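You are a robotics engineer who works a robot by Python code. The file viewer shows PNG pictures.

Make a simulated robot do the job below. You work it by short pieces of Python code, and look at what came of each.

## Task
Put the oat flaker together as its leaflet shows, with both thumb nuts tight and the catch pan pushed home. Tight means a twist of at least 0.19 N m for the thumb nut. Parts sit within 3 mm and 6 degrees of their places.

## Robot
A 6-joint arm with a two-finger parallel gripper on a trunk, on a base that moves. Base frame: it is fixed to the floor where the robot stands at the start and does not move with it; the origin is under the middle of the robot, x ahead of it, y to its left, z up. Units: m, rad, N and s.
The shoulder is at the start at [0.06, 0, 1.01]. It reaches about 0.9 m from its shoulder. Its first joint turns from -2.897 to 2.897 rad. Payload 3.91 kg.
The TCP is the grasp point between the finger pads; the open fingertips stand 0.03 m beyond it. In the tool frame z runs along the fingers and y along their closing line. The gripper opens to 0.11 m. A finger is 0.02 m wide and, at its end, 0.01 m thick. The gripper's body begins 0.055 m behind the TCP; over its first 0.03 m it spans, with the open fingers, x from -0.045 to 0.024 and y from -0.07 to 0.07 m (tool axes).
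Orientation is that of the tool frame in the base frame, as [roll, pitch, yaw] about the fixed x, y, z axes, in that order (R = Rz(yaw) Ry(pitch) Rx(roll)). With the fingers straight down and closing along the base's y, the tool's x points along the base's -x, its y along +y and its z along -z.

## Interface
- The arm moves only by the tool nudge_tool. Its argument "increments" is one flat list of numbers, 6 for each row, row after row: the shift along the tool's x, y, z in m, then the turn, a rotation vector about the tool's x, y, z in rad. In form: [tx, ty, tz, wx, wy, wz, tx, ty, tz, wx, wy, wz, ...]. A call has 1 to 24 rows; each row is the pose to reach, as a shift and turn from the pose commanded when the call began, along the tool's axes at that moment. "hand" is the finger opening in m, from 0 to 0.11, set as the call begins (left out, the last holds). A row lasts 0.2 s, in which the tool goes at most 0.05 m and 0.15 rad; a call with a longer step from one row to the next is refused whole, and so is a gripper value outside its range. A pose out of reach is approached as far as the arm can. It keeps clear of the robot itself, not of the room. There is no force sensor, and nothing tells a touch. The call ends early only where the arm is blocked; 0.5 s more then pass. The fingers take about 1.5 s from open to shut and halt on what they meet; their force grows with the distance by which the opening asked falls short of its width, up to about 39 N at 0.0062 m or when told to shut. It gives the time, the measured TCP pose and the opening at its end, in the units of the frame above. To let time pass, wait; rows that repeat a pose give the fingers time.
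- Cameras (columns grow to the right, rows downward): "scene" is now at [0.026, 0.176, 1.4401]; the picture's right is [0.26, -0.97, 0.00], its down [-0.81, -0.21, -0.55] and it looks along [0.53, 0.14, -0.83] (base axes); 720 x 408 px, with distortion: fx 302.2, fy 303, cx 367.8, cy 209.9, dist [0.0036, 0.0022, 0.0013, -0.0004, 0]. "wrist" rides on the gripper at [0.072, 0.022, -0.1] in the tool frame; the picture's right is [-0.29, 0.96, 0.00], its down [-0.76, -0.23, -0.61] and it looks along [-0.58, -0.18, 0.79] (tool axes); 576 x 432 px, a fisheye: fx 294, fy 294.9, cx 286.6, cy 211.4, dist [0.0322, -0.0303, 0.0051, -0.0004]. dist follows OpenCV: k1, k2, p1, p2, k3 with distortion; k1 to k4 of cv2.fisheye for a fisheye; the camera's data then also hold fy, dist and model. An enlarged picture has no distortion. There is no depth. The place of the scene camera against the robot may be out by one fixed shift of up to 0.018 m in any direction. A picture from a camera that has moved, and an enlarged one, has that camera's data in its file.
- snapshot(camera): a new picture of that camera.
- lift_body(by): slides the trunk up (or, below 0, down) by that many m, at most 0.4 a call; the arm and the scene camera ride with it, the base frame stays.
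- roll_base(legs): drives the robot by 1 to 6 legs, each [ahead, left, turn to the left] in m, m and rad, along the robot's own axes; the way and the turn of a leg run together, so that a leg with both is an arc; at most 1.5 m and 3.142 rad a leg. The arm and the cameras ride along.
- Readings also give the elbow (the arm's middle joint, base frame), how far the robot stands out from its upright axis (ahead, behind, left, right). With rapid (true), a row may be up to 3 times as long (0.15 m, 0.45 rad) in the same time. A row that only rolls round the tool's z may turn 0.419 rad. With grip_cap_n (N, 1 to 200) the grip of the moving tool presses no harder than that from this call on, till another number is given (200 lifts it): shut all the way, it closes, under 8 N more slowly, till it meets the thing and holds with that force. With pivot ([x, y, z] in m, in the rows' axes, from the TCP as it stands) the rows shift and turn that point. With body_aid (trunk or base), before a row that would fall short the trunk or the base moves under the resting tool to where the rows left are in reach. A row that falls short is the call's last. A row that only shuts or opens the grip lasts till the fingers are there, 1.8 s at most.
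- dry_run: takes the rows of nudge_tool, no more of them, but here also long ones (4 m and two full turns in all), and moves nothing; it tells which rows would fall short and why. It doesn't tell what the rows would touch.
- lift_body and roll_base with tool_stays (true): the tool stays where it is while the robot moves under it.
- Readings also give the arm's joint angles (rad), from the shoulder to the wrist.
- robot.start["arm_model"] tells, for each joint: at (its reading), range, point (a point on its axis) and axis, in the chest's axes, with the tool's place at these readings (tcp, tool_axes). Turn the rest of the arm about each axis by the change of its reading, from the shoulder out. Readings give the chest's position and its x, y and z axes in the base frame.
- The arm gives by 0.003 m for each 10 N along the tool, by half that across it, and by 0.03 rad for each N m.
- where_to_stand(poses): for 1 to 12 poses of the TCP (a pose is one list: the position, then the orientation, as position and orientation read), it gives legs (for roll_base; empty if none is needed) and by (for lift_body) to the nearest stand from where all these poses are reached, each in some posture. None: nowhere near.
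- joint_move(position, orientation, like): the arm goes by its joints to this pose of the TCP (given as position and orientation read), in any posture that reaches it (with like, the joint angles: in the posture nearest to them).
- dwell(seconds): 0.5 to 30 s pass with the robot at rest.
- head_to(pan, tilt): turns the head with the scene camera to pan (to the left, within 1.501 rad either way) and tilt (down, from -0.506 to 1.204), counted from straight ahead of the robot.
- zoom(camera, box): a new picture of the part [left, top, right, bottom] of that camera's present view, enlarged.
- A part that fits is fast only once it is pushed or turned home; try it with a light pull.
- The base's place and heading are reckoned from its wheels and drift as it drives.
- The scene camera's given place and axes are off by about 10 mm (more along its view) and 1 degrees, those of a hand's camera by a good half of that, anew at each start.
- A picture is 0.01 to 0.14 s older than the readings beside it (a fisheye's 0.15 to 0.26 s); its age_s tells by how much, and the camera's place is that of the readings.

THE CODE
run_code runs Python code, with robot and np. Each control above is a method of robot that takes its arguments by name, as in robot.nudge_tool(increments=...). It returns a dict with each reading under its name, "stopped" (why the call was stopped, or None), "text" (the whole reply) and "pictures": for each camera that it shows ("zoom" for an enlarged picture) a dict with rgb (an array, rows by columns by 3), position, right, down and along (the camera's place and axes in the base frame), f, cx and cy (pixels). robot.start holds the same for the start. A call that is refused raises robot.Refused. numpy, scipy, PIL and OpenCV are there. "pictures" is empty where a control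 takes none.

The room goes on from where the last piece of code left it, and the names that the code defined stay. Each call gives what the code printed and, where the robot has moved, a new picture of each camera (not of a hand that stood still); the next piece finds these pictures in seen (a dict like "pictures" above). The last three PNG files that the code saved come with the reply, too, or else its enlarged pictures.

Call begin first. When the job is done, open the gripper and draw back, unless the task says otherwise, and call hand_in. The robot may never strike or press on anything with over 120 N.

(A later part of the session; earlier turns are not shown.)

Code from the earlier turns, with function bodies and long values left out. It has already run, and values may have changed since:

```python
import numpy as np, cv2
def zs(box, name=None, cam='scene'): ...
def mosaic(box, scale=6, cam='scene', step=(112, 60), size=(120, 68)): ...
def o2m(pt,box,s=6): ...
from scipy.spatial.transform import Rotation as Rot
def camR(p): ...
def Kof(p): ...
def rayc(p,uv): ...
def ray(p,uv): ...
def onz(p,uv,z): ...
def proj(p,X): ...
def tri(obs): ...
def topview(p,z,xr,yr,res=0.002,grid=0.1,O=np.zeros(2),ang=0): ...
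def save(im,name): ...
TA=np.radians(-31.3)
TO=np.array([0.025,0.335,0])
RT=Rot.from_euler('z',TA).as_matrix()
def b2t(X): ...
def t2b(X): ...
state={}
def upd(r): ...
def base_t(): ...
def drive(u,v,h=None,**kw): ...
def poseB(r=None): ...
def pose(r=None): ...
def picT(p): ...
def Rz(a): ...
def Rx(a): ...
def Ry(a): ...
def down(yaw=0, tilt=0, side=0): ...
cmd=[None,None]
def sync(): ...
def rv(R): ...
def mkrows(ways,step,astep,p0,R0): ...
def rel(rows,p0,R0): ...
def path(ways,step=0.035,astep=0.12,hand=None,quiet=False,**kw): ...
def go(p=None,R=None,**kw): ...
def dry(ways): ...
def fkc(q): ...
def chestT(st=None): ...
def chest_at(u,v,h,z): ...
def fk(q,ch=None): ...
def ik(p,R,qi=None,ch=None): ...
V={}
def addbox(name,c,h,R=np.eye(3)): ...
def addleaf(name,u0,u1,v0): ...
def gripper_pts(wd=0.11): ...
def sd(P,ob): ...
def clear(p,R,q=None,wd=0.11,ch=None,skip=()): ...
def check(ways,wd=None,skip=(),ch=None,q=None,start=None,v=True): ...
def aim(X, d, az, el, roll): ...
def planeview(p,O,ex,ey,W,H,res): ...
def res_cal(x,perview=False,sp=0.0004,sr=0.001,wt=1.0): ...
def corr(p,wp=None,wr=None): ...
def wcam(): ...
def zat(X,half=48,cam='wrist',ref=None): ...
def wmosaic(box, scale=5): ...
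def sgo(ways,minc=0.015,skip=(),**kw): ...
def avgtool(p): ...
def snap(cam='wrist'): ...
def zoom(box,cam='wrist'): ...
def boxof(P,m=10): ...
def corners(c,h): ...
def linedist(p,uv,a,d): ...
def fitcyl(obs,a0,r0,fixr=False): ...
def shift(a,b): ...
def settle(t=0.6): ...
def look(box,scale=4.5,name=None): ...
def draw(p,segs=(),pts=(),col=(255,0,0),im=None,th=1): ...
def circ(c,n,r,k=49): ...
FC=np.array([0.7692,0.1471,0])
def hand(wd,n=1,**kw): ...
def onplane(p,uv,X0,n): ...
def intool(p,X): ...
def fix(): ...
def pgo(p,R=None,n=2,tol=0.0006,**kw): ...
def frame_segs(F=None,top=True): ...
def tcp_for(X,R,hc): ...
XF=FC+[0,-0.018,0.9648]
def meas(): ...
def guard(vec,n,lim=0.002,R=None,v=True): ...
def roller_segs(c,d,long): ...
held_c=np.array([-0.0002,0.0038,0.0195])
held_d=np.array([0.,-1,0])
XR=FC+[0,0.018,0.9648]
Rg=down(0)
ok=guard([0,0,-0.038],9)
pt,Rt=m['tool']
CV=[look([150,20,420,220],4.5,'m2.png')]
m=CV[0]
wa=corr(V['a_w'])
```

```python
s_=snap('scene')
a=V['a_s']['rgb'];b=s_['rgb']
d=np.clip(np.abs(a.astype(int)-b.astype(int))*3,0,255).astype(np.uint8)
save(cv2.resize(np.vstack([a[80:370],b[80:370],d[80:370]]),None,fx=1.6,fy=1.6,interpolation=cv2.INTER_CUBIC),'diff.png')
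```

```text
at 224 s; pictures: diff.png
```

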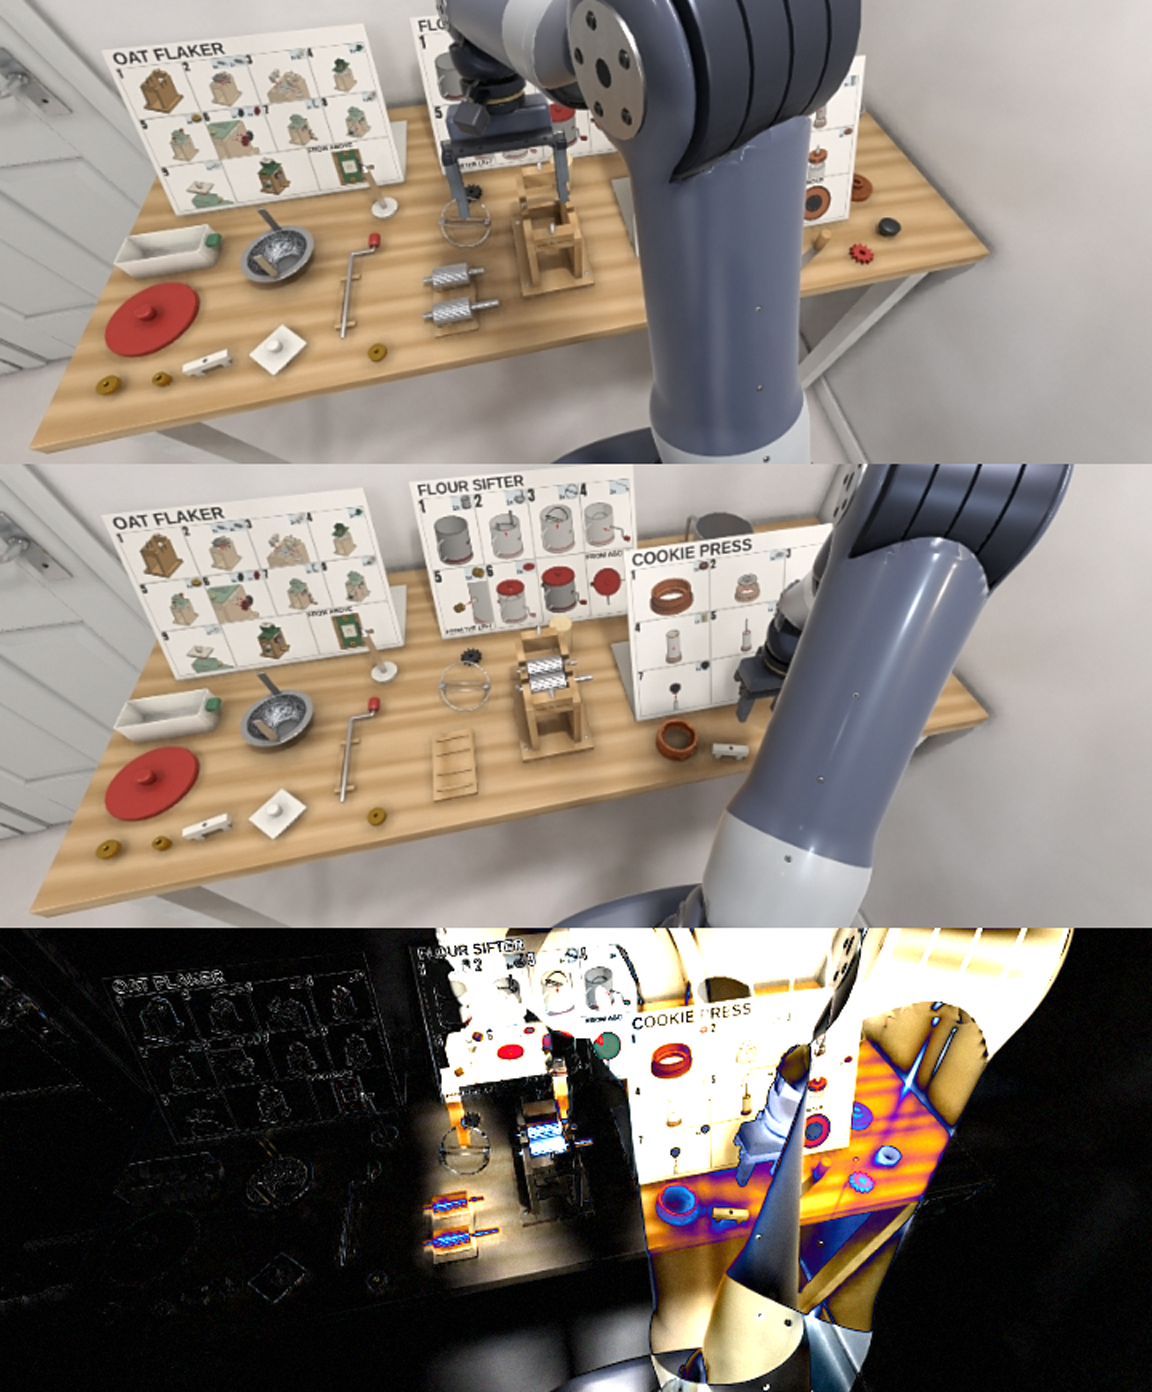

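```python
sgo(([1.052,0.0,0.94],down(73.4)),hand=0.04)
CV.append(look([200,40,360,200],5,'m1.png'))
```

```text
clear 0.060 table ikerr 0.0000 jmarg 0.80 [ 0.53  0.69  0.    1.86 -0.    0.59 -1.81]
at [ 1.0515 -0.0006  0.94  ] err mm [-0.5 -0.6 -0. ] deg [ 0.02 -0.25 -0.06] w 0.0402
at 227 s; pictures: scene, wrist, m1.png
```

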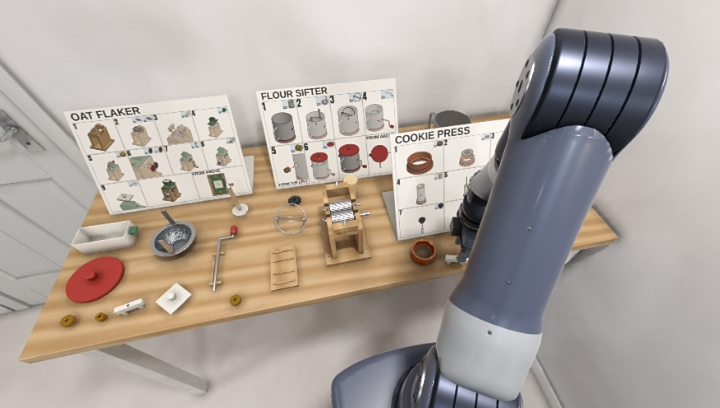

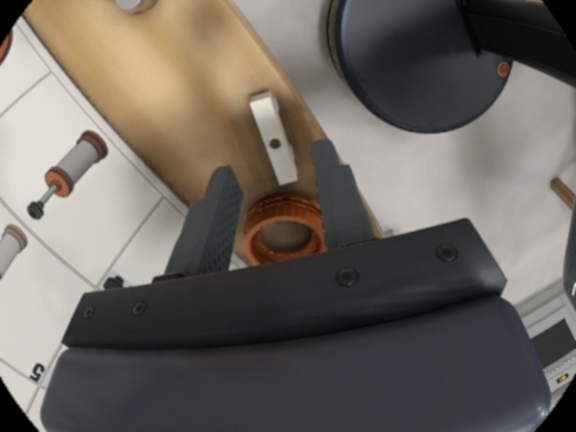

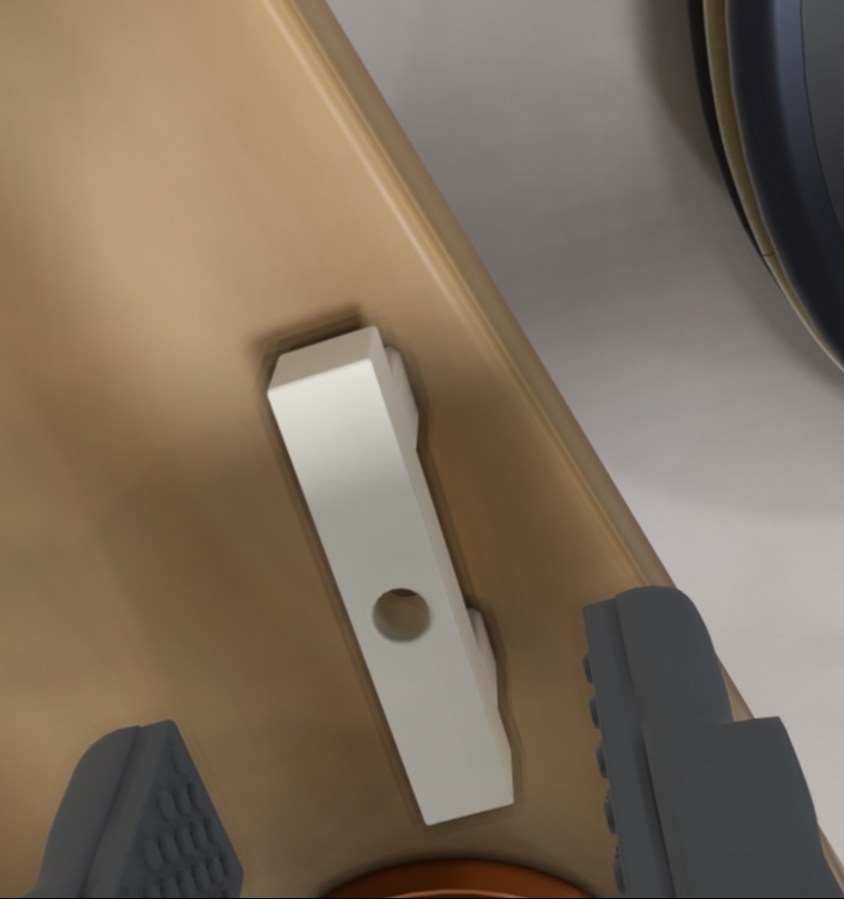

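```python
A,B=CV
for o in [[(A,(954,316)),(B,(401,615))],[(A,(708,260)),(B,(371,359))],[(A,(1207,261)),(B,(513,803))],[(A,(1186,371)),(B,(426,825))],[(A,(709,372)),(B,(267,392))],[(A,(709,243)),(B,(376,326))]]:
    print(tri(o))
```

```text
(array([1.0519, 0.0005, 0.877 ]), [array([ 0. , -0.2]), array([-0.1,  0.1])])
(array([ 1.0783, -0.014 ,  0.8797]), [array([-0. , -0.4]), array([-0.3,  0.2])])
(array([1.0229, 0.0029, 0.878 ]), [array([ 0. , -0.4]), array([-0.3,  0.1])])
(array([1.0256, 0.0147, 0.8766]), [array([ 0.1, -0.6]), array([-0.5,  0.2])])
(array([ 1.0815, -0.0024,  0.8786]), [array([-0.1, -1.2]), array([-1.2,  0.5])])
(array([ 1.078 , -0.0136,  0.8649]), [array([-0. , -0.8]), array([-0.7,  0.3])])
at 227 s; pictures: none, as the robot has not moved
```

```python
def box_segs(c,R,lo,hi,top_only=False):
    P=np.array([[lo[0],lo[1]],[hi[0],lo[1]],[hi[0],hi[1]],[lo[0],hi[1]]]);S=[]
    for i in range(4):
        S.append([[*P[i],hi[2]],[*P[(i+1)%4],hi[2]]])
        if not top_only: S+= [[[*P[i],lo[2]],[*P[(i+1)%4],lo[2]]],[[*P[i],lo[2]],[*P[i],hi[2]]]]
    return [np.array(s_)@R.T+c for s_ in S]
def cap_segs(c,R):  # c top centre, R: x along bar, z up
    S=box_segs(c,R,[-0.029,-0.006,-0.012],[0.029,0.006,0])+[circ(c,R[:,2],0.003)]
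    for s_ in(-1,1): S+=box_segs(c,R,[s_*0.018-0.0045,-0.006,-0.028],[s_*0.018+0.0045,0.006,-0.028],True)
    return S
def grab(Xo,Ro):
    global hc,hR
    s_=fix(); pt,Rt=s_['tool']; hc=(np.array(Xo)-pt)@Rt; hR=Rt.T@Ro; print('held at',hc,np.degrees(rv(hR@np.round(hR).T)) if abs(np.linalg.det(np.round(hR))-1)<1e-6 else hR)
def heldpose(p):
    pt,Rt=p['tool']; return pt+Rt@hc,Rt@hR
def tool_for(X,Ro):
    Rt=Ro@hR.T; return np.array(X)-Rt@hc,Rt
CAP=np.array([1.052,0.0004,0.878]);CR=Rz(-17)
hand(0.026)
pgo(CAP+[0,0,0.021],down(73),step=0.015)
m=look([200,90,360,250],5);save(draw(m,cap_segs(CAP,CR)),'m1.png')
hand(0.0);grab(CAP,CR)
go(cmd[0]+[0,0,0.05],step=0.015)
m=look([200,90,360,250],5);save(draw(m,cap_segs(*heldpose(m))),'m2.png')
```

```text
width 0.0258
pgo err mm [-0.1 -0.1  0.2] deg [-0.18 -0.07  0.22] iters 1
width 0.0107
held at [-0.0012 -0.0006  0.0212] [-0.0592  0.4014  0.1831]
at [ 1.0502 -0.0005  0.9487] err mm [-2.9  0.1 -0.5] deg [-0.12 -0.08  0.05] w 0.0107
at 234 s; pictures: scene, wrist, m1.png, m2.png
```

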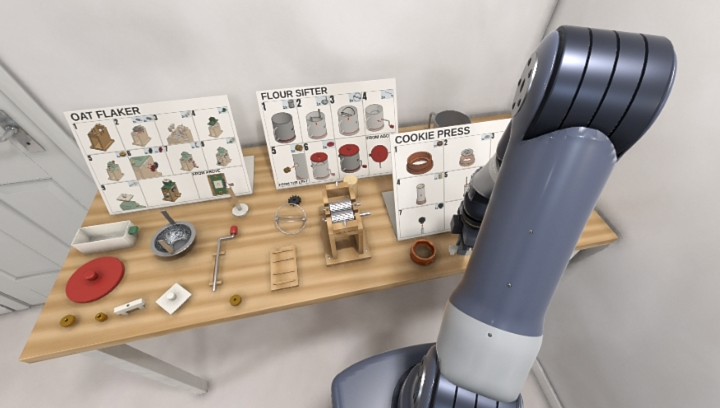

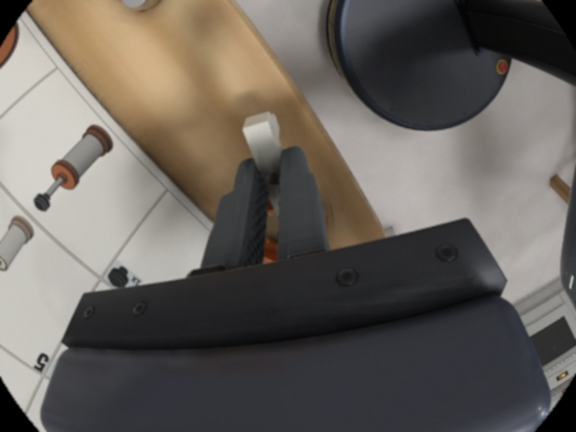

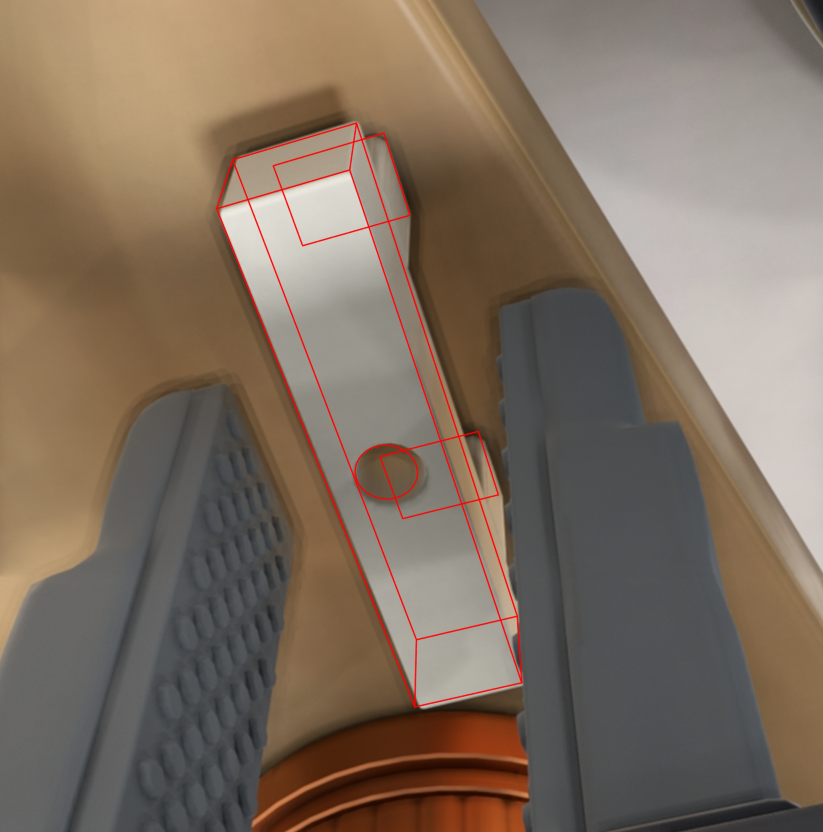

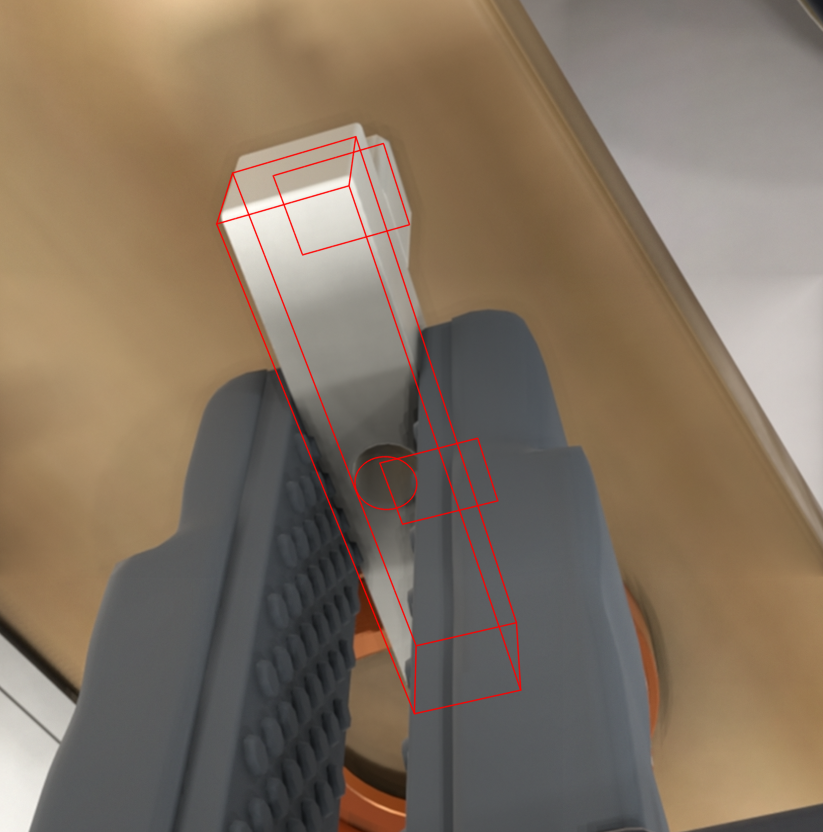

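```python
hc=np.array([0.0,-0.0001,0.0211]);hR=np.round(hR)
I3=np.eye(3)
def bx(lo,hi,c=np.zeros(3),R=I3):
    lo=np.array(lo,float);hi=np.array(hi,float);return (c+R@((lo+hi)/2),(hi-lo)/2,R)
def frame_boxes():
    B=[bx([-0.0612,-0.087,0.85],[0.0612,0.0825,0.8615],FC)]
    for su in(-1,1):
        a,b=sorted([su*0.030,su*0.042])
        B+=[bx([a,-0.0745,0.86],[b,0.0745,0.9598],FC),bx([a,-0.0745,0.95],[b,-0.0242,0.986],FC),bx([a,0.0242,0.95],[b,0.0745,0.986],FC),bx([a,-0.0118,0.95],[b,0.0118,0.986],FC)]
        a,b=sorted([su*0.0565,su*0.0745]);B.append(bx([-0.03,a,0.96],[0.03,b,0.9985],FC))
        B.append(bx([-0.029,su*0.018-0.016,0.949],[0.029,su*0.018+0.016,0.981],FC))
    return B
EXTRA=[]
def tool_boxes(p,wd):
    pt,Rt=p['tool'];B=[bx([-0.05,-0.075,-0.085],[0.026,0.075,-0.05],pt,Rt)]
    B+=[bx([-0.012,wd/2-0.001,-0.055],[0.012,wd/2+0.017,0.032],pt,Rt),bx([-0.012,-wd/2-0.017,-0.055],[0.012,-wd/2+0.001,0.032],pt,Rt)]
    return B
def hidden(o,P,B,eps=0.0015):
    d=P-o;L=np.linalg.norm(d,axis=1);d=d/L[:,None];h=np.zeros(len(P),bool)
    for c,hh,R in B:
        oo=(o-c)@R;dd=d@R;dd=np.where(np.abs(dd)<1e-9,1e-9,dd);hs=hh-0.0002
        t1=(-hs-oo)/dd;t2=(hs-oo)/dd;tn=np.minimum(t1,t2).max(1);tf=np.maximum(t1,t2).min(1)
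        h|=(tn<tf)&(tn>0)&(tn<L-eps)
    return h
def samples(segs,ds=0.001):
    P=[];T=[]
    for s_ in segs:
        s_=np.array(s_)
        if len(s_)==2:
            n=max(2,int(np.linalg.norm(s_[1]-s_[0])/ds));t=(np.arange(n)+0.5)/n
            P.append(s_[0]+t[:,None]*(s_[1]-s_[0]));T.append(np.tile((s_[1]-s_[0])/np.linalg.norm(s_[1]-s_[0]),(n,1)))
        else:
            P.append((s_[1:]+s_[:-1])/2);d=s_[1:]-s_[:-1];T.append(d/np.linalg.norm(d,axis=1,keepdims=True))
    return np.vstack(P),np.vstack(T)
from scipy.ndimage import map_coordinates
from scipy.optimize import minimize
def edgefit(p,segs,occ,rng=0.002,axes=I3,zprior=0.001,x0=None,yawc=None):
    P,T=samples(segs);uv=proj(p,P);Hh,Ww=p['rgb'].shape[:2]
    k=~hidden(p['position'],P,occ)&(uv[:,0]>15)&(uv[:,1]>15)&(uv[:,0]<Ww-15)&(uv[:,1]<Hh-15)&((P-p['position'])@p['along']>0.02)
    P=P[k];T=T[k];uv=uv[k];t2=proj(p,P+T*1e-4)-uv;t2/=np.linalg.norm(t2,axis=1,keepdims=True)+1e-12;n2=np.c_[-t2[:,1],t2[:,0]]
    g=cv2.GaussianBlur(cv2.cvtColor(p['rgb'],cv2.COLOR_RGB2GRAY).astype(np.float32),(0,0),1.2)
    gx=cv2.Sobel(g,cv2.CV_32F,1,0)/8;gy=cv2.Sobel(g,cv2.CV_32F,0,1)/8
    offs=np.arange(-40,41,0.5)
    Q=uv[:,None,:]+offs[None,:,None]*n2[:,None,:]
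    prof=np.abs(map_coordinates(gx,[Q[...,1],Q[...,0]],order=1)*n2[:,:1]+map_coordinates(gy,[Q[...,1],Q[...,0]],order=1)*n2[:,1:])
    prof=np.sqrt(np.minimum(prof,8))
    from scipy.ndimage import gaussian_filter1d
    prof=gaussian_filter1d(prof,2.5,axis=1)
    J=np.stack([((proj(p,P+a*1e-4)-uv)*n2).sum(1)/1e-4 for a in axes],1)
    idx=np.arange(len(P))
    def sc(x):
        o=np.clip((J@x+40)*2,0,len(offs)-1.001);i=o.astype(int);f=o-i
        return (prof[idx,i]*(1-f)+prof[idx,i+1]*f).mean()
    gr=np.arange(-rng,rng+1e-9,0.00025);best=(-1,None)
    import itertools
    for x in itertools.product(gr,gr,*([[-0.001,-0.0005,0,0.0005,0.001]] if len(axes)==3 else [])):
        s_=sc(np.array(x))
        if s_>best[0]: best=(s_,np.array(x))
    r=minimize(lambda x:-sc(x/1000)+(0.01*(x[2]/1000/zprior)**2 if len(axes)==3 else 0),best[1]*1000,method='Nelder-Mead',options=dict(initial_simplex=best[1]*1000+np.vstack([np.zeros(len(axes)),np.eye(len(axes))*0.2]),xatol=0.01))
    return r.x/1000@np.array(axes),-r.fun,prof.mean(),P
def locate(m,occ=(),segs=None,rng=0.002):
    # shifts the picture's pose so that the frame fits
    d,s_,bg,P=edgefit(m,frame_segs() if segs is None else segs,frame_boxes()+EXTRA+tool_boxes(m,state['gripper_width'])+list(occ),rng)
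    print('frame seen off by',np.round(d*1000,2),'score %.2f/%.2f n=%d'%(s_,bg,len(P)))
    q=dict(m);q['position']=m['position']-d;q['tool']=(m['tool'][0]-d,m['tool'][1]);q['P']=P;return q
def dots(p,P,im=None,col=(0,255,0)):
    im=(p['rgb'] if im is None else im).copy()
    for u,v in proj(p,P): cv2.circle(im,(int(round(u*16)),int(round(v*16))),14,col,-1,cv2.LINE_AA,4)
    return im
CT=FC+[0.036,0,0.998];CRt=Rz(-90)
p_,R_=tool_for(CT+[0,0,0.036],CRt);print(R_)
```

```text
[[ 0. -1.  0.]
 [-1. -0.  0.]
 [ 0.  0. -1.]]
at 234 s; pictures: none, as the robot has not moved
```

```python
sgo([([1.03,0.0,1.08],down(50)),([0.82,0.08,1.08],down(0)),(p_+[0,0,0.02],R_)])
pgo(p_,R_,step=0.015)
def capocc(m): 
    c,R=heldpose(m);return [bx([-0.03,-0.007,-0.029],[0.03,0.007,0.001],c,R)]
m=locate(look([170,30,400,250],4.5),capocc(m) if False else ())
m=locate(m,capocc(m))
save(dots(m,m['P'],draw(m,cap_segs(*heldpose(m)))),'m1.png');print(heldpose(m)[0]-CT,np.degrees(rv(heldpose(m)[1]@CRt.T)))
```

```text
clear 0.033 studs ikerr 0.0000 jmarg 0.80 [-0.13  0.61  0.    1.42 -0.    1.11  0.13]
at [0.8025 0.1491 1.0747] err mm [-2.6  2.  -0.4] deg [-0.23 -0.38  0.12] w 0.0107
pgo err mm [-0.1  0.8 -0.2] deg [ 0.26 -0.02  0.18] iters 2
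frame seen off by [-0.51  0.54 -1.03] score 1.88/0.93 n=536
frame seen off by [0. 0. 0.] score 2.14/0.98 n=415
[0.0004 0.0004 0.0369] [ 0.2592 -0.0178  0.1819]
at 242 s; pictures: scene, wrist, m1.png
```

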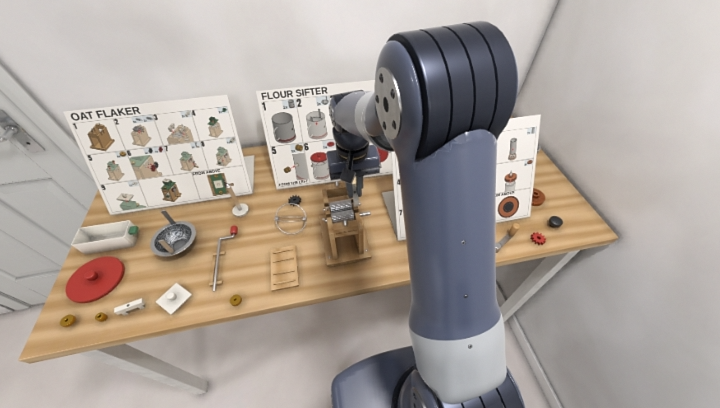

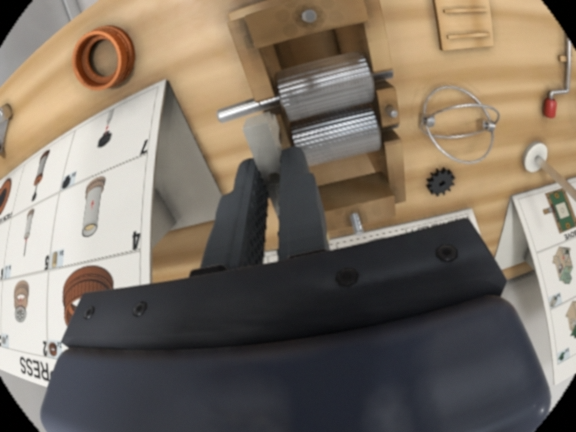

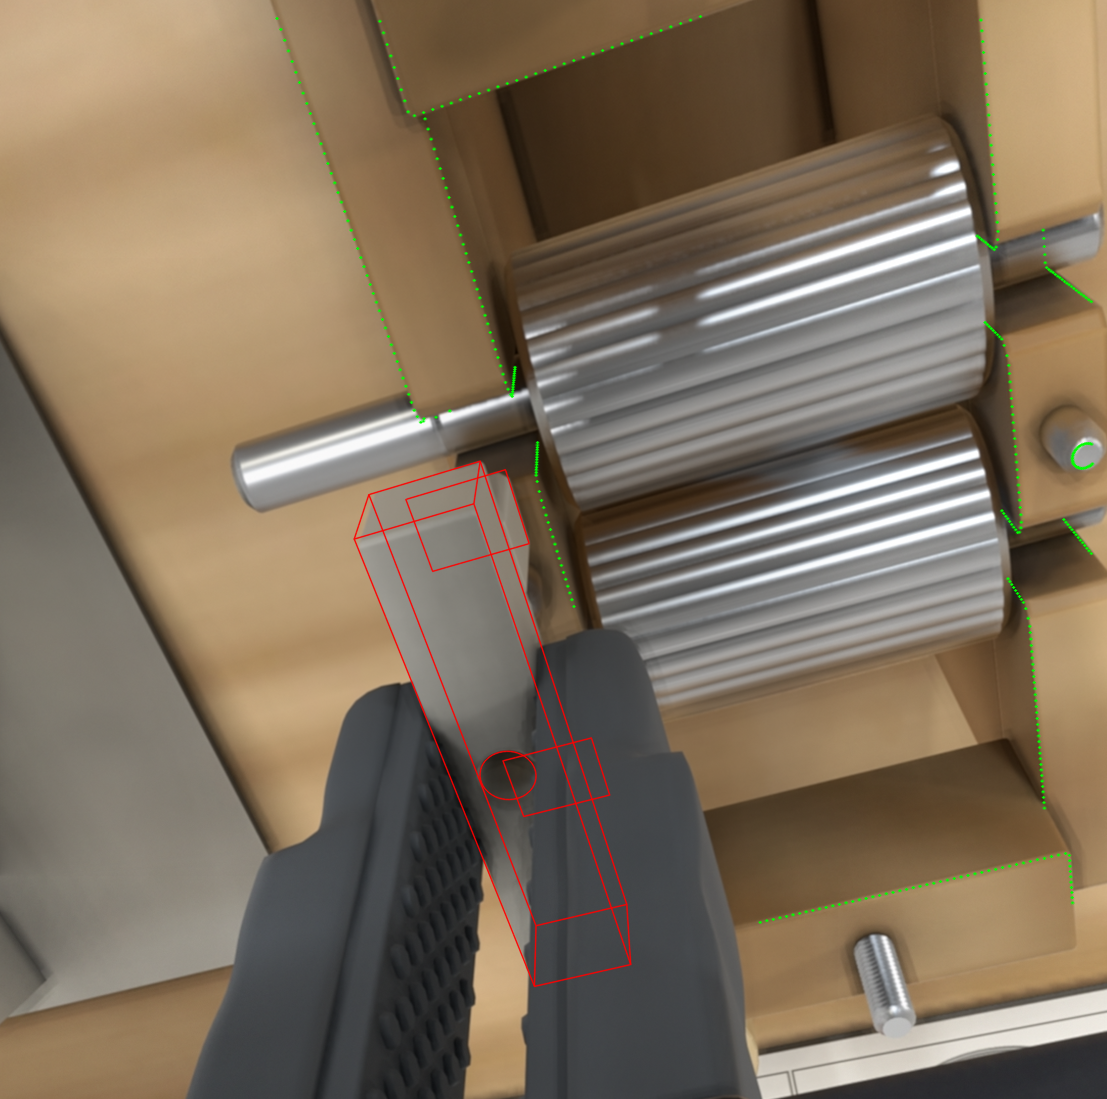

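```python
def adopt(m): cmd[0],cmd[1]=m['tool'][0].copy(),m['tool'][1].copy()
adopt(m)
go(*tool_for(CT+[0,0,0.019],CRt),step=0.01)
m=look([170,30,400,250],4.5);m=locate(m,capocc(m));print(heldpose(m)[0]-CT)
adopt(m);go(*tool_for(CT+[0,0,0.016],CRt))
guard([0,0,-0.0175],7,lim=0.0022)
m=look([170,30,400,250],4.5);m=locate(m,capocc(m));print(heldpose(m)[0]-CT)
save(dots(m,m['P'],draw(m,cap_segs(*heldpose(m)))),'m1.png')
```

```text
at [0.8049 0.1465 1.0364] err mm [-0.2 -0.6 -1.7] deg [ 0.17 -0.03  0.23] w 0.0107
frame seen off by [ 0.11 -0.09 -1.03] score 2.16/0.89 n=258
[-0.0005 -0.0011  0.0188]
at [0.805  0.1496 1.0351] err mm [-0.1  2.5 -0. ] deg [-0.34 -0.03 -0.28] w 0.0107
1 [0.8052 0.1491 1.0329] err [0.1 2.  0.3] [-0.32  0.01 -0.35] 0.0107
2 [0.8062 0.148  1.0312] err [1.1 0.9 1.1] [-0.07  0.01 -0.33] 0.0107
3 [0.8065 0.148  1.0307] err [1.4 0.9 3.1] [ 0.05  0.12 -0.3 ] 0.0107
contact
frame seen off by [-0.06  0.8  -0.85] score 2.15/0.83 n=190
[ 0.0004 -0.0001  0.0075]
at 247 s; pictures: scene, wrist, m1.png
```

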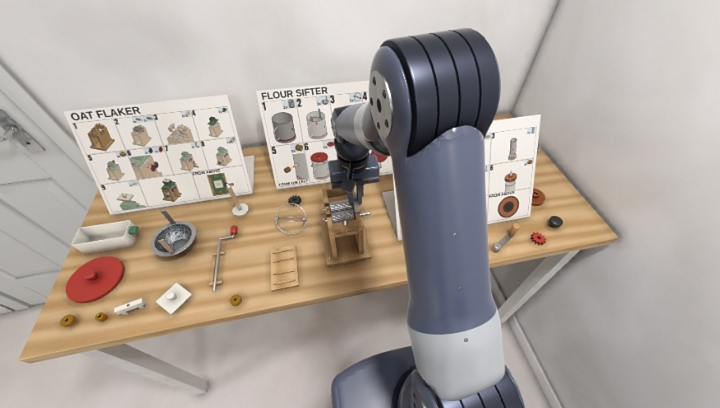

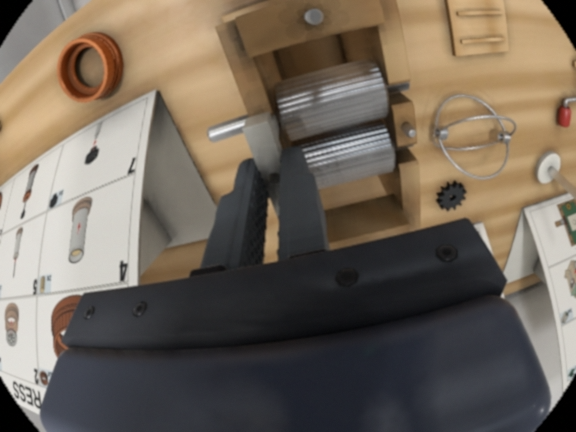

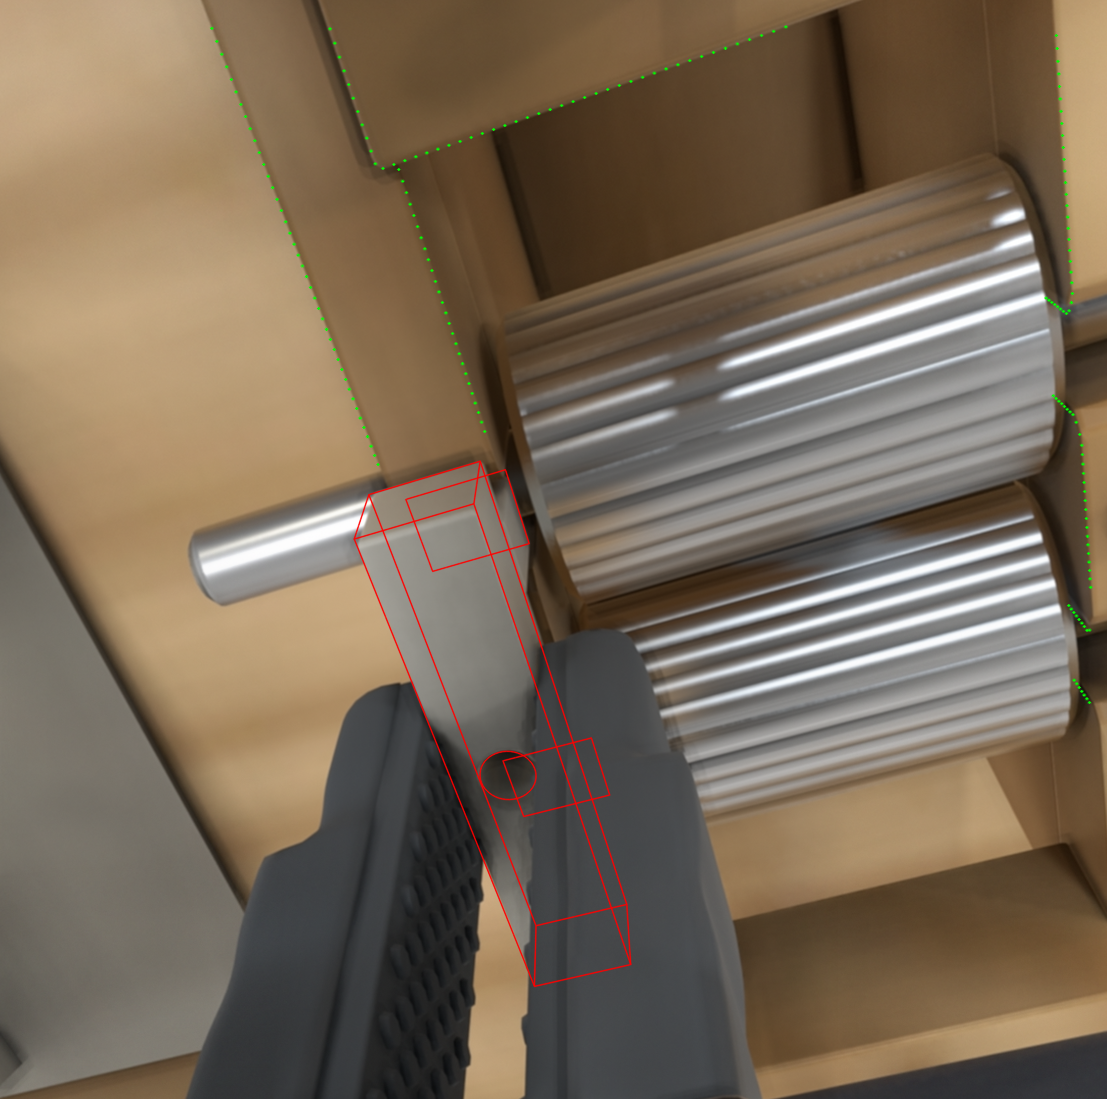

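```python
guard([0,0,-0.011],5,lim=0.0025)
m=look([170,30,400,250],4.5);m=locate(m,capocc(m));print(heldpose(m)[0]-CT)
save(dots(m,m['P'],draw(m,cap_segs(*heldpose(m)))),'m1.png')
```

```text
1 [0.8048 0.1477 1.0237] err [-0.3  0.6 -1.7] [-0.42  0.1  -0.3 ] 0.0107
2 [0.8048 0.1481 1.0216] err [-0.3  1.  -1.6] [-0.49 -0.05 -0.31] 0.0107
3 [0.8055 0.1479 1.0197] err [ 0.4  0.8 -1.3] [-0.44 -0.1  -0.37] 0.0107
4 [0.8052 0.1482 1.0199] err [0.1 1.1 1.1] [-0.07 -0.17 -0.4 ] 0.0107
5 [0.8046 0.1473 1.0195] err [-0.5  0.2  2.9] [ 0.07 -0.14 -0.34] 0.0107
contact
frame seen off by [-0.2   0.48 -1.15] score 2.15/0.77 n=170
[-0.0002 -0.0003  0.0015]
at 252 s; pictures: scene, wrist, m1.png
```

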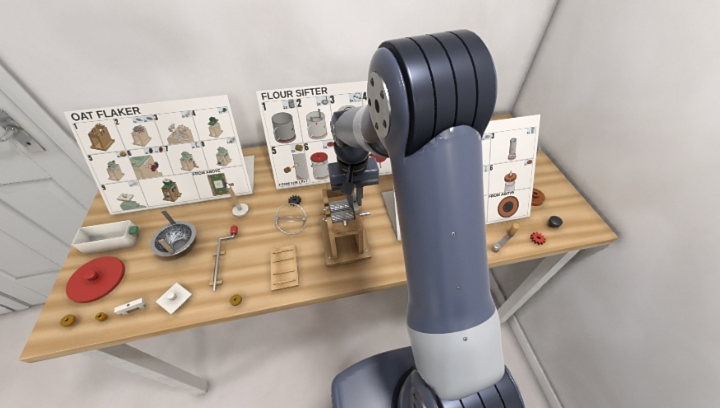

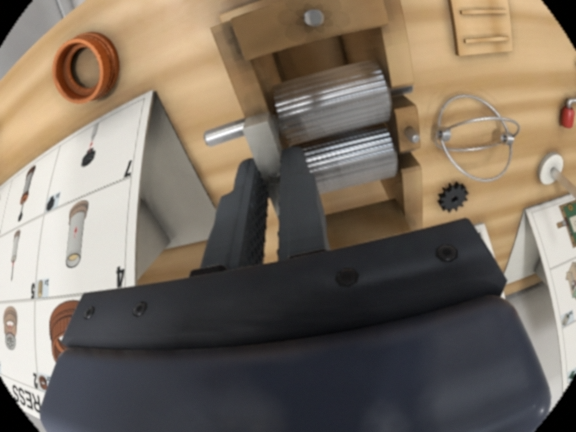

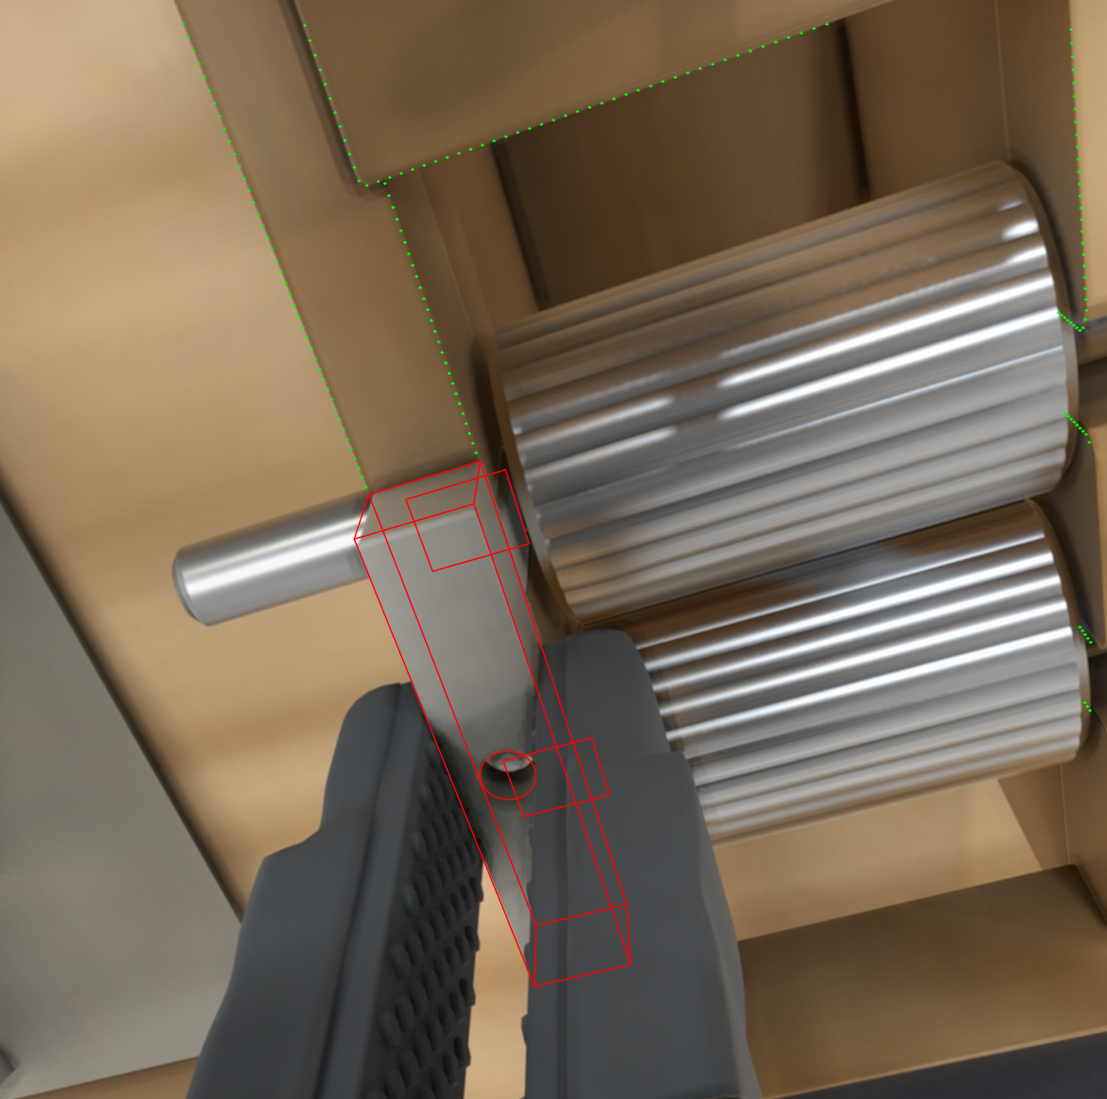

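```python
hand(0.022)
go(cmd[0]+[0,0,0.05],step=0.015)
go([0.78,0.12,1.075],down(0))
EXTRA=[bx([0.030,-0.029,0.986],[0.042,0.029,0.998],FC)]
m=look([170,20,400,230],4.5);m=locate(m)
save(dots(m,m['P'],draw(m,cap_segs(CT,CRt))),'m1.png')
go([0.75,0.02,1.1],down(0))
def drive(u,v,h=None,**kw):
    x,y,h0=state['robot x, y, heading']
    g=t2b([u,v,0]); d=np.array([g[0]-x,g[1]-y])
    c,s=np.cos(h0),np.sin(h0); l=[float(c*d[0]+s*d[1]),float(-s*d[0]+c*d[1]),0.]
    legs=[l] if np.hypot(l[0],l[1])>0.002 else []
    if h is not None and abs(h+TA-h0)>0.003: legs.append([0,0,float(h+TA-h0)])
    r=upd(robot.roll_base(legs=legs,**kw)); fix(); print('base',base_t(),'tool',cmd[0]); return r
drive(0.52,-0.37)
```

```text
width 0.0219
at [0.805  0.1474 1.0665] err mm [-0.1  0.3 -0.1] deg [-0.29  0.09 -0.45] w 0.0219
at [0.7803 0.1217 1.0739] err mm [ 0.3  1.7 -1.1] deg [-0.34 -0.15 -0.34] w 0.0219
frame seen off by [ 0.01 -0.31 -0.97] score 1.90/0.95 n=1308
at [0.7505 0.0212 1.1   ] err mm [ 0.5  1.2 -0. ] deg [-0.34 -0.03 -0.45] w 0.0219
base [ 0.5157 -0.3779  1.5693] tool [0.402  0.0251 1.0989]
at 260 s; pictures: scene, wrist, m1.png
```

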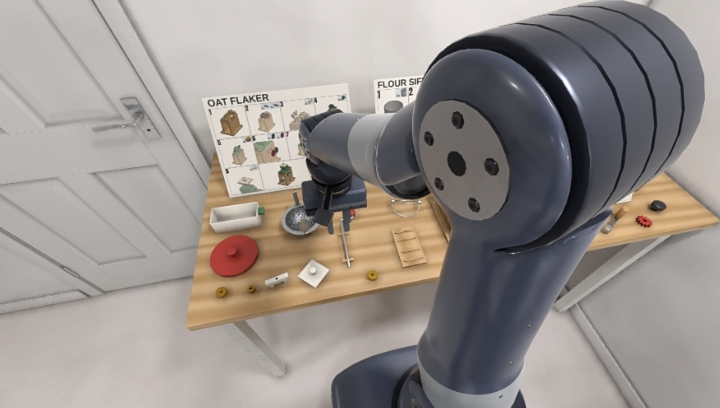

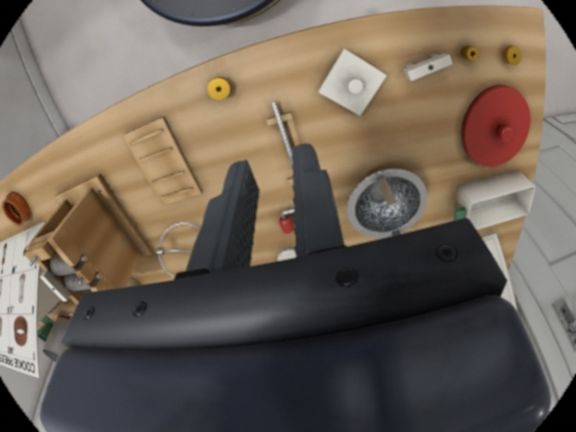

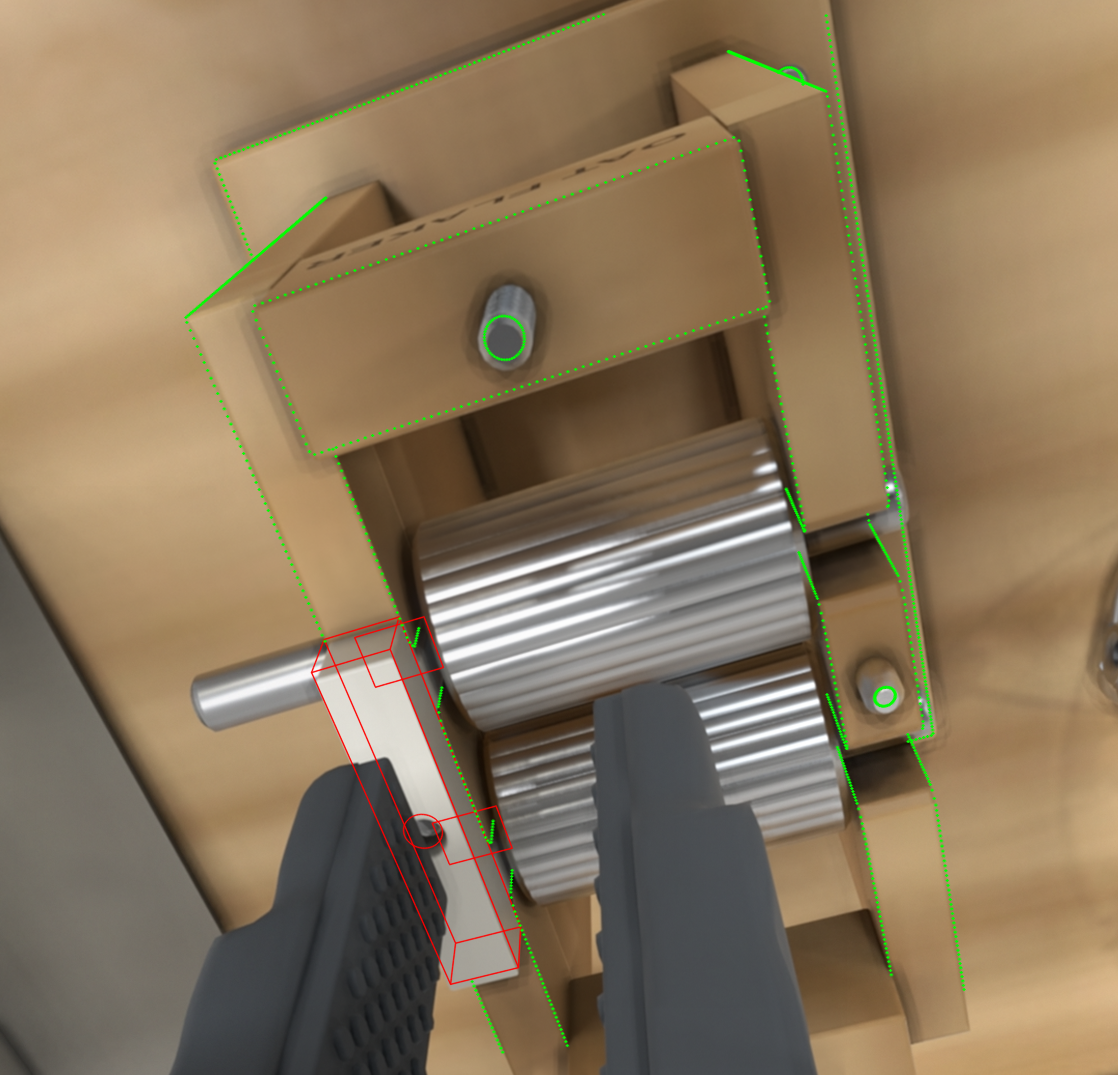

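```python
import itertools
from scipy.ndimage import gaussian_filter1d
def edgefit2(p,segs,occ,rngs,modes,sig=2.5,ds=0.001):
    # modes: functions P->displacement per unit; rngs: (range,step)
    P,T=samples(segs,ds);uv=proj(p,P);Hh,Ww=p['rgb'].shape[:2]
    k=~hidden(p['position'],P,occ)&(uv[:,0]>15)&(uv[:,1]>15)&(uv[:,0]<Ww-15)&(uv[:,1]<Hh-15)&((P-p['position'])@p['along']>0.02)
    P=P[k];T=T[k];uv=uv[k];t2=proj(p,P+T*1e-4)-uv;wt=np.linalg.norm(t2,axis=1);t2/=wt[:,None]+1e-12;n2=np.c_[-t2[:,1],t2[:,0]];wt=wt/wt.sum()
    g=cv2.GaussianBlur(cv2.cvtColor(p['rgb'],cv2.COLOR_RGB2GRAY).astype(np.float32),(0,0),1.2)
    gx=cv2.Sobel(g,cv2.CV_32F,1,0)/8;gy=cv2.Sobel(g,cv2.CV_32F,0,1)/8
    J=np.stack([((proj(p,P+a(P)*1e-4)-uv)*n2).sum(1)/1e-4 for a in modes],1)
    M_=int(np.abs(J*[r[0] for r in rngs]).sum(1).max())+10
    offs=np.arange(-M_,M_+1,0.5)
    Q=uv[:,None,:]+offs[None,:,None]*n2[:,None,:]
    prof=np.abs(map_coordinates(gx,[Q[...,1],Q[...,0]],order=1)*n2[:,:1]+map_coordinates(gy,[Q[...,1],Q[...,0]],order=1)*n2[:,1:])
    prof=gaussian_filter1d(np.sqrt(np.minimum(prof,8)),sig,axis=1);idx=np.arange(len(P))
    def sc(x):
        o=np.clip((J@x+M_)*2,0,len(offs)-1.001);i=o.astype(int);f=o-i
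        return (prof[idx,i]*(1-f)+prof[idx,i+1]*f)@wt
    best=(-1,None)
    for x in itertools.product(*[np.arange(-r,r+1e-9,s_) for r,s_ in rngs]):
        s_=sc(np.array(x))
        if s_>best[0]: best=(s_,np.array(x))
    st=np.array([r[1] for r in rngs]);n=len(st)
    r=minimize(lambda x:-sc(x*st),best[1]/st,method='Nelder-Mead',options=dict(initial_simplex=best[1]/st+np.vstack([np.zeros(n),np.eye(n)*0.7]),xatol=0.02))
    return r.x*st,-r.fun,prof.mean(),P
mU=lambda P:np.tile([1.,0,0],(len(P),1));mV=lambda P:np.tile([0,1.,0],(len(P),1));mZ=lambda P:np.tile([0,0,1.],(len(P),1))
def mrot(c,ax): return lambda P:np.cross(ax,P-c)
XSEG=[]
def shifted(m,d,yaw=0):
    Ry_=Rz(-np.degrees(yaw));f=lambda X:FC+Ry_@(X-d-FC)
    q=dict(m);q['position']=f(m['position']);q['tool']=(f(m['tool'][0]),Ry_@m['tool'][1])
    for k in('right','down','along'): q[k]=Ry_@m[k]
    return q
def locate(m,occ=(),rng=0.002,yaw=False,v=True):
    rn=[(rng,max(rng/10,0.00025))]*2+([(0.012,0.004)] if yaw else [])
    x,s_,bg,P=edgefit2(m,frame_segs()+XSEG,frame_boxes()+EXTRA+tool_boxes(m,state['gripper_width'])+list(occ),rn,[mU,mV]+([mrot(FC,[0,0,1.])] if yaw else []),sig=max(2.5,rng*800))
    if v: print('frame seen off by',np.round(x*1000,2),'score %.2f/%.2f n=%d'%(s_,bg,len(P)))
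    q=shifted(m,np.array([x[0],x[1],0]),x[2] if yaw else 0);q['P']=P;q['x']=x;return q
def rebase(x):
    global TA,TO,RT
    d=np.array([x[0],x[1],0]);y=x[2] if len(x)>2 else 0
    Ry_=Rz(-np.degrees(y));cmd[0]=FC+Ry_@(cmd[0]-d-FC);cmd[1]=Ry_@cmd[1]
    cb=t2b(FC+d);TA+=y;RT=Rot.from_euler('z',TA).as_matrix();TO=cb-RT@FC
def reloc(box=[170,20,400,230],occ=(),name='loc.png'):
    m=look(box,4);a=locate(m,occ,rng=0.015);b=locate(a,occ,yaw=True)
    rebase(a['x']);rebase(b['x']);save(dots(b,b['P']),name);return b
sgo([([0.7,0.05,1.1],down(0)),([0.77,0.115,1.08],down(0))],hand=0.11)
m=reloc()
```

```text
clear 0.033 studs ikerr 0.0000 jmarg 0.83 [ 0.53  0.67  0.    1.3   0.    1.17 -0.53]
at [0.7686 0.1173 1.0789] err mm [-1.4  2.3 -1.1] deg [ 0.06 -0.09  0.23] w 0.1099
frame seen off by [-0.7 -3.7] score 1.46/0.77 n=1436
frame seen off by [ 0.07 -0.05 -4.19] score 2.07/1.01 n=1466
at 264 s; pictures: scene, wrist, loc.png
```

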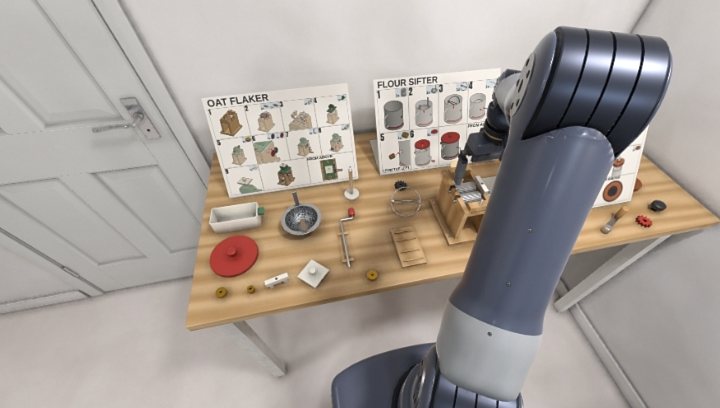

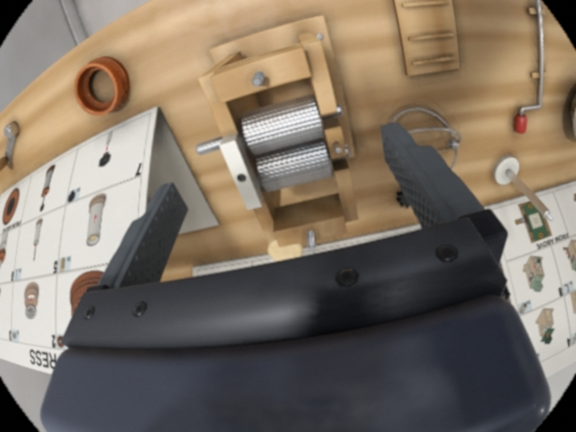

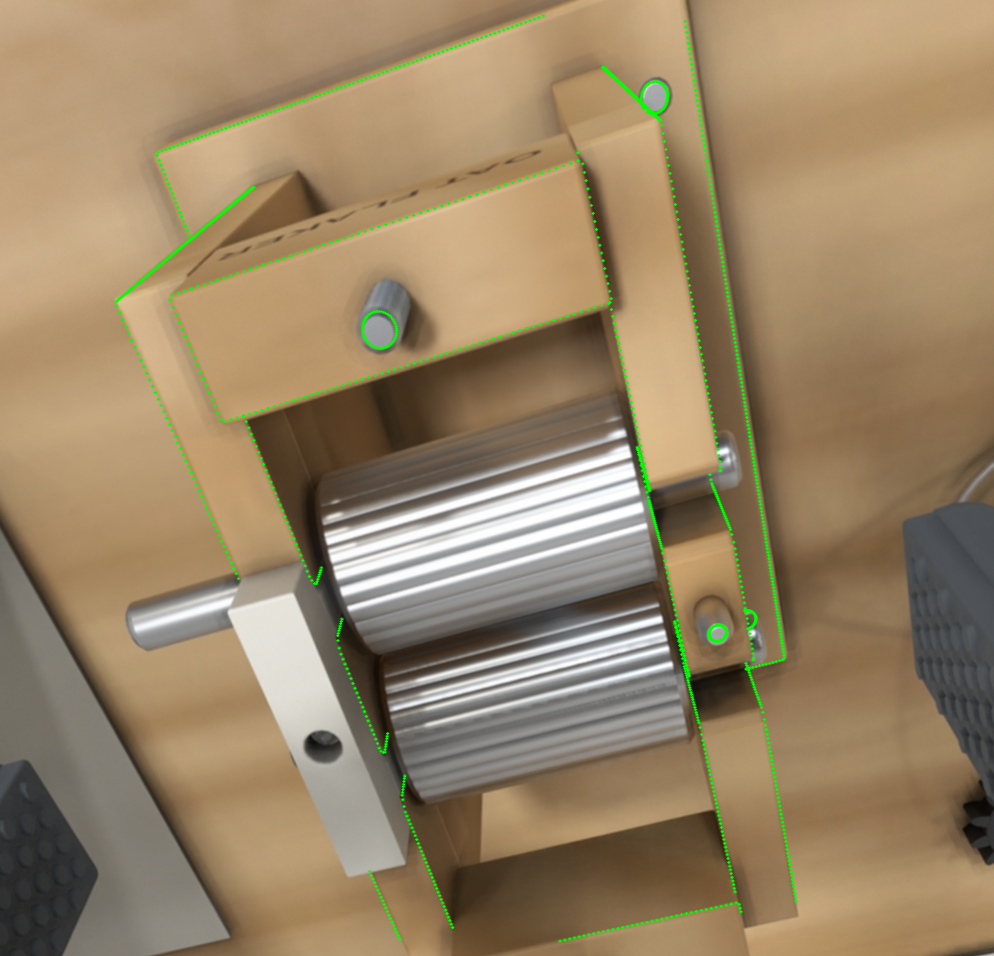

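```python
s_=snap('scene');X=onz(s_,(277,279),0.878);print(X)
sgo([([0.7,0.04,1.08],down(0)),([0.3,0.03,1.02],down(0)),([X[0]+0.015,X[1]+0.01,0.95],down(0))],hand=0.04)
CV=[look([170,20,400,180],4.5,'m1.png')]
```

```text
[0.2287 0.0334 0.878 ]
clear 0.034 studs ikerr 0.0000 jmarg 0.78 [-0.65  0.8   0.    1.57 -0.    0.77  0.66]
at [0.2446 0.0442 0.9486] err mm [ 0.9  0.7 -1.4] deg [ 0.11 -0.03 -0.04] w 0.0396
at 269 s; pictures: scene, wrist, m1.png
```

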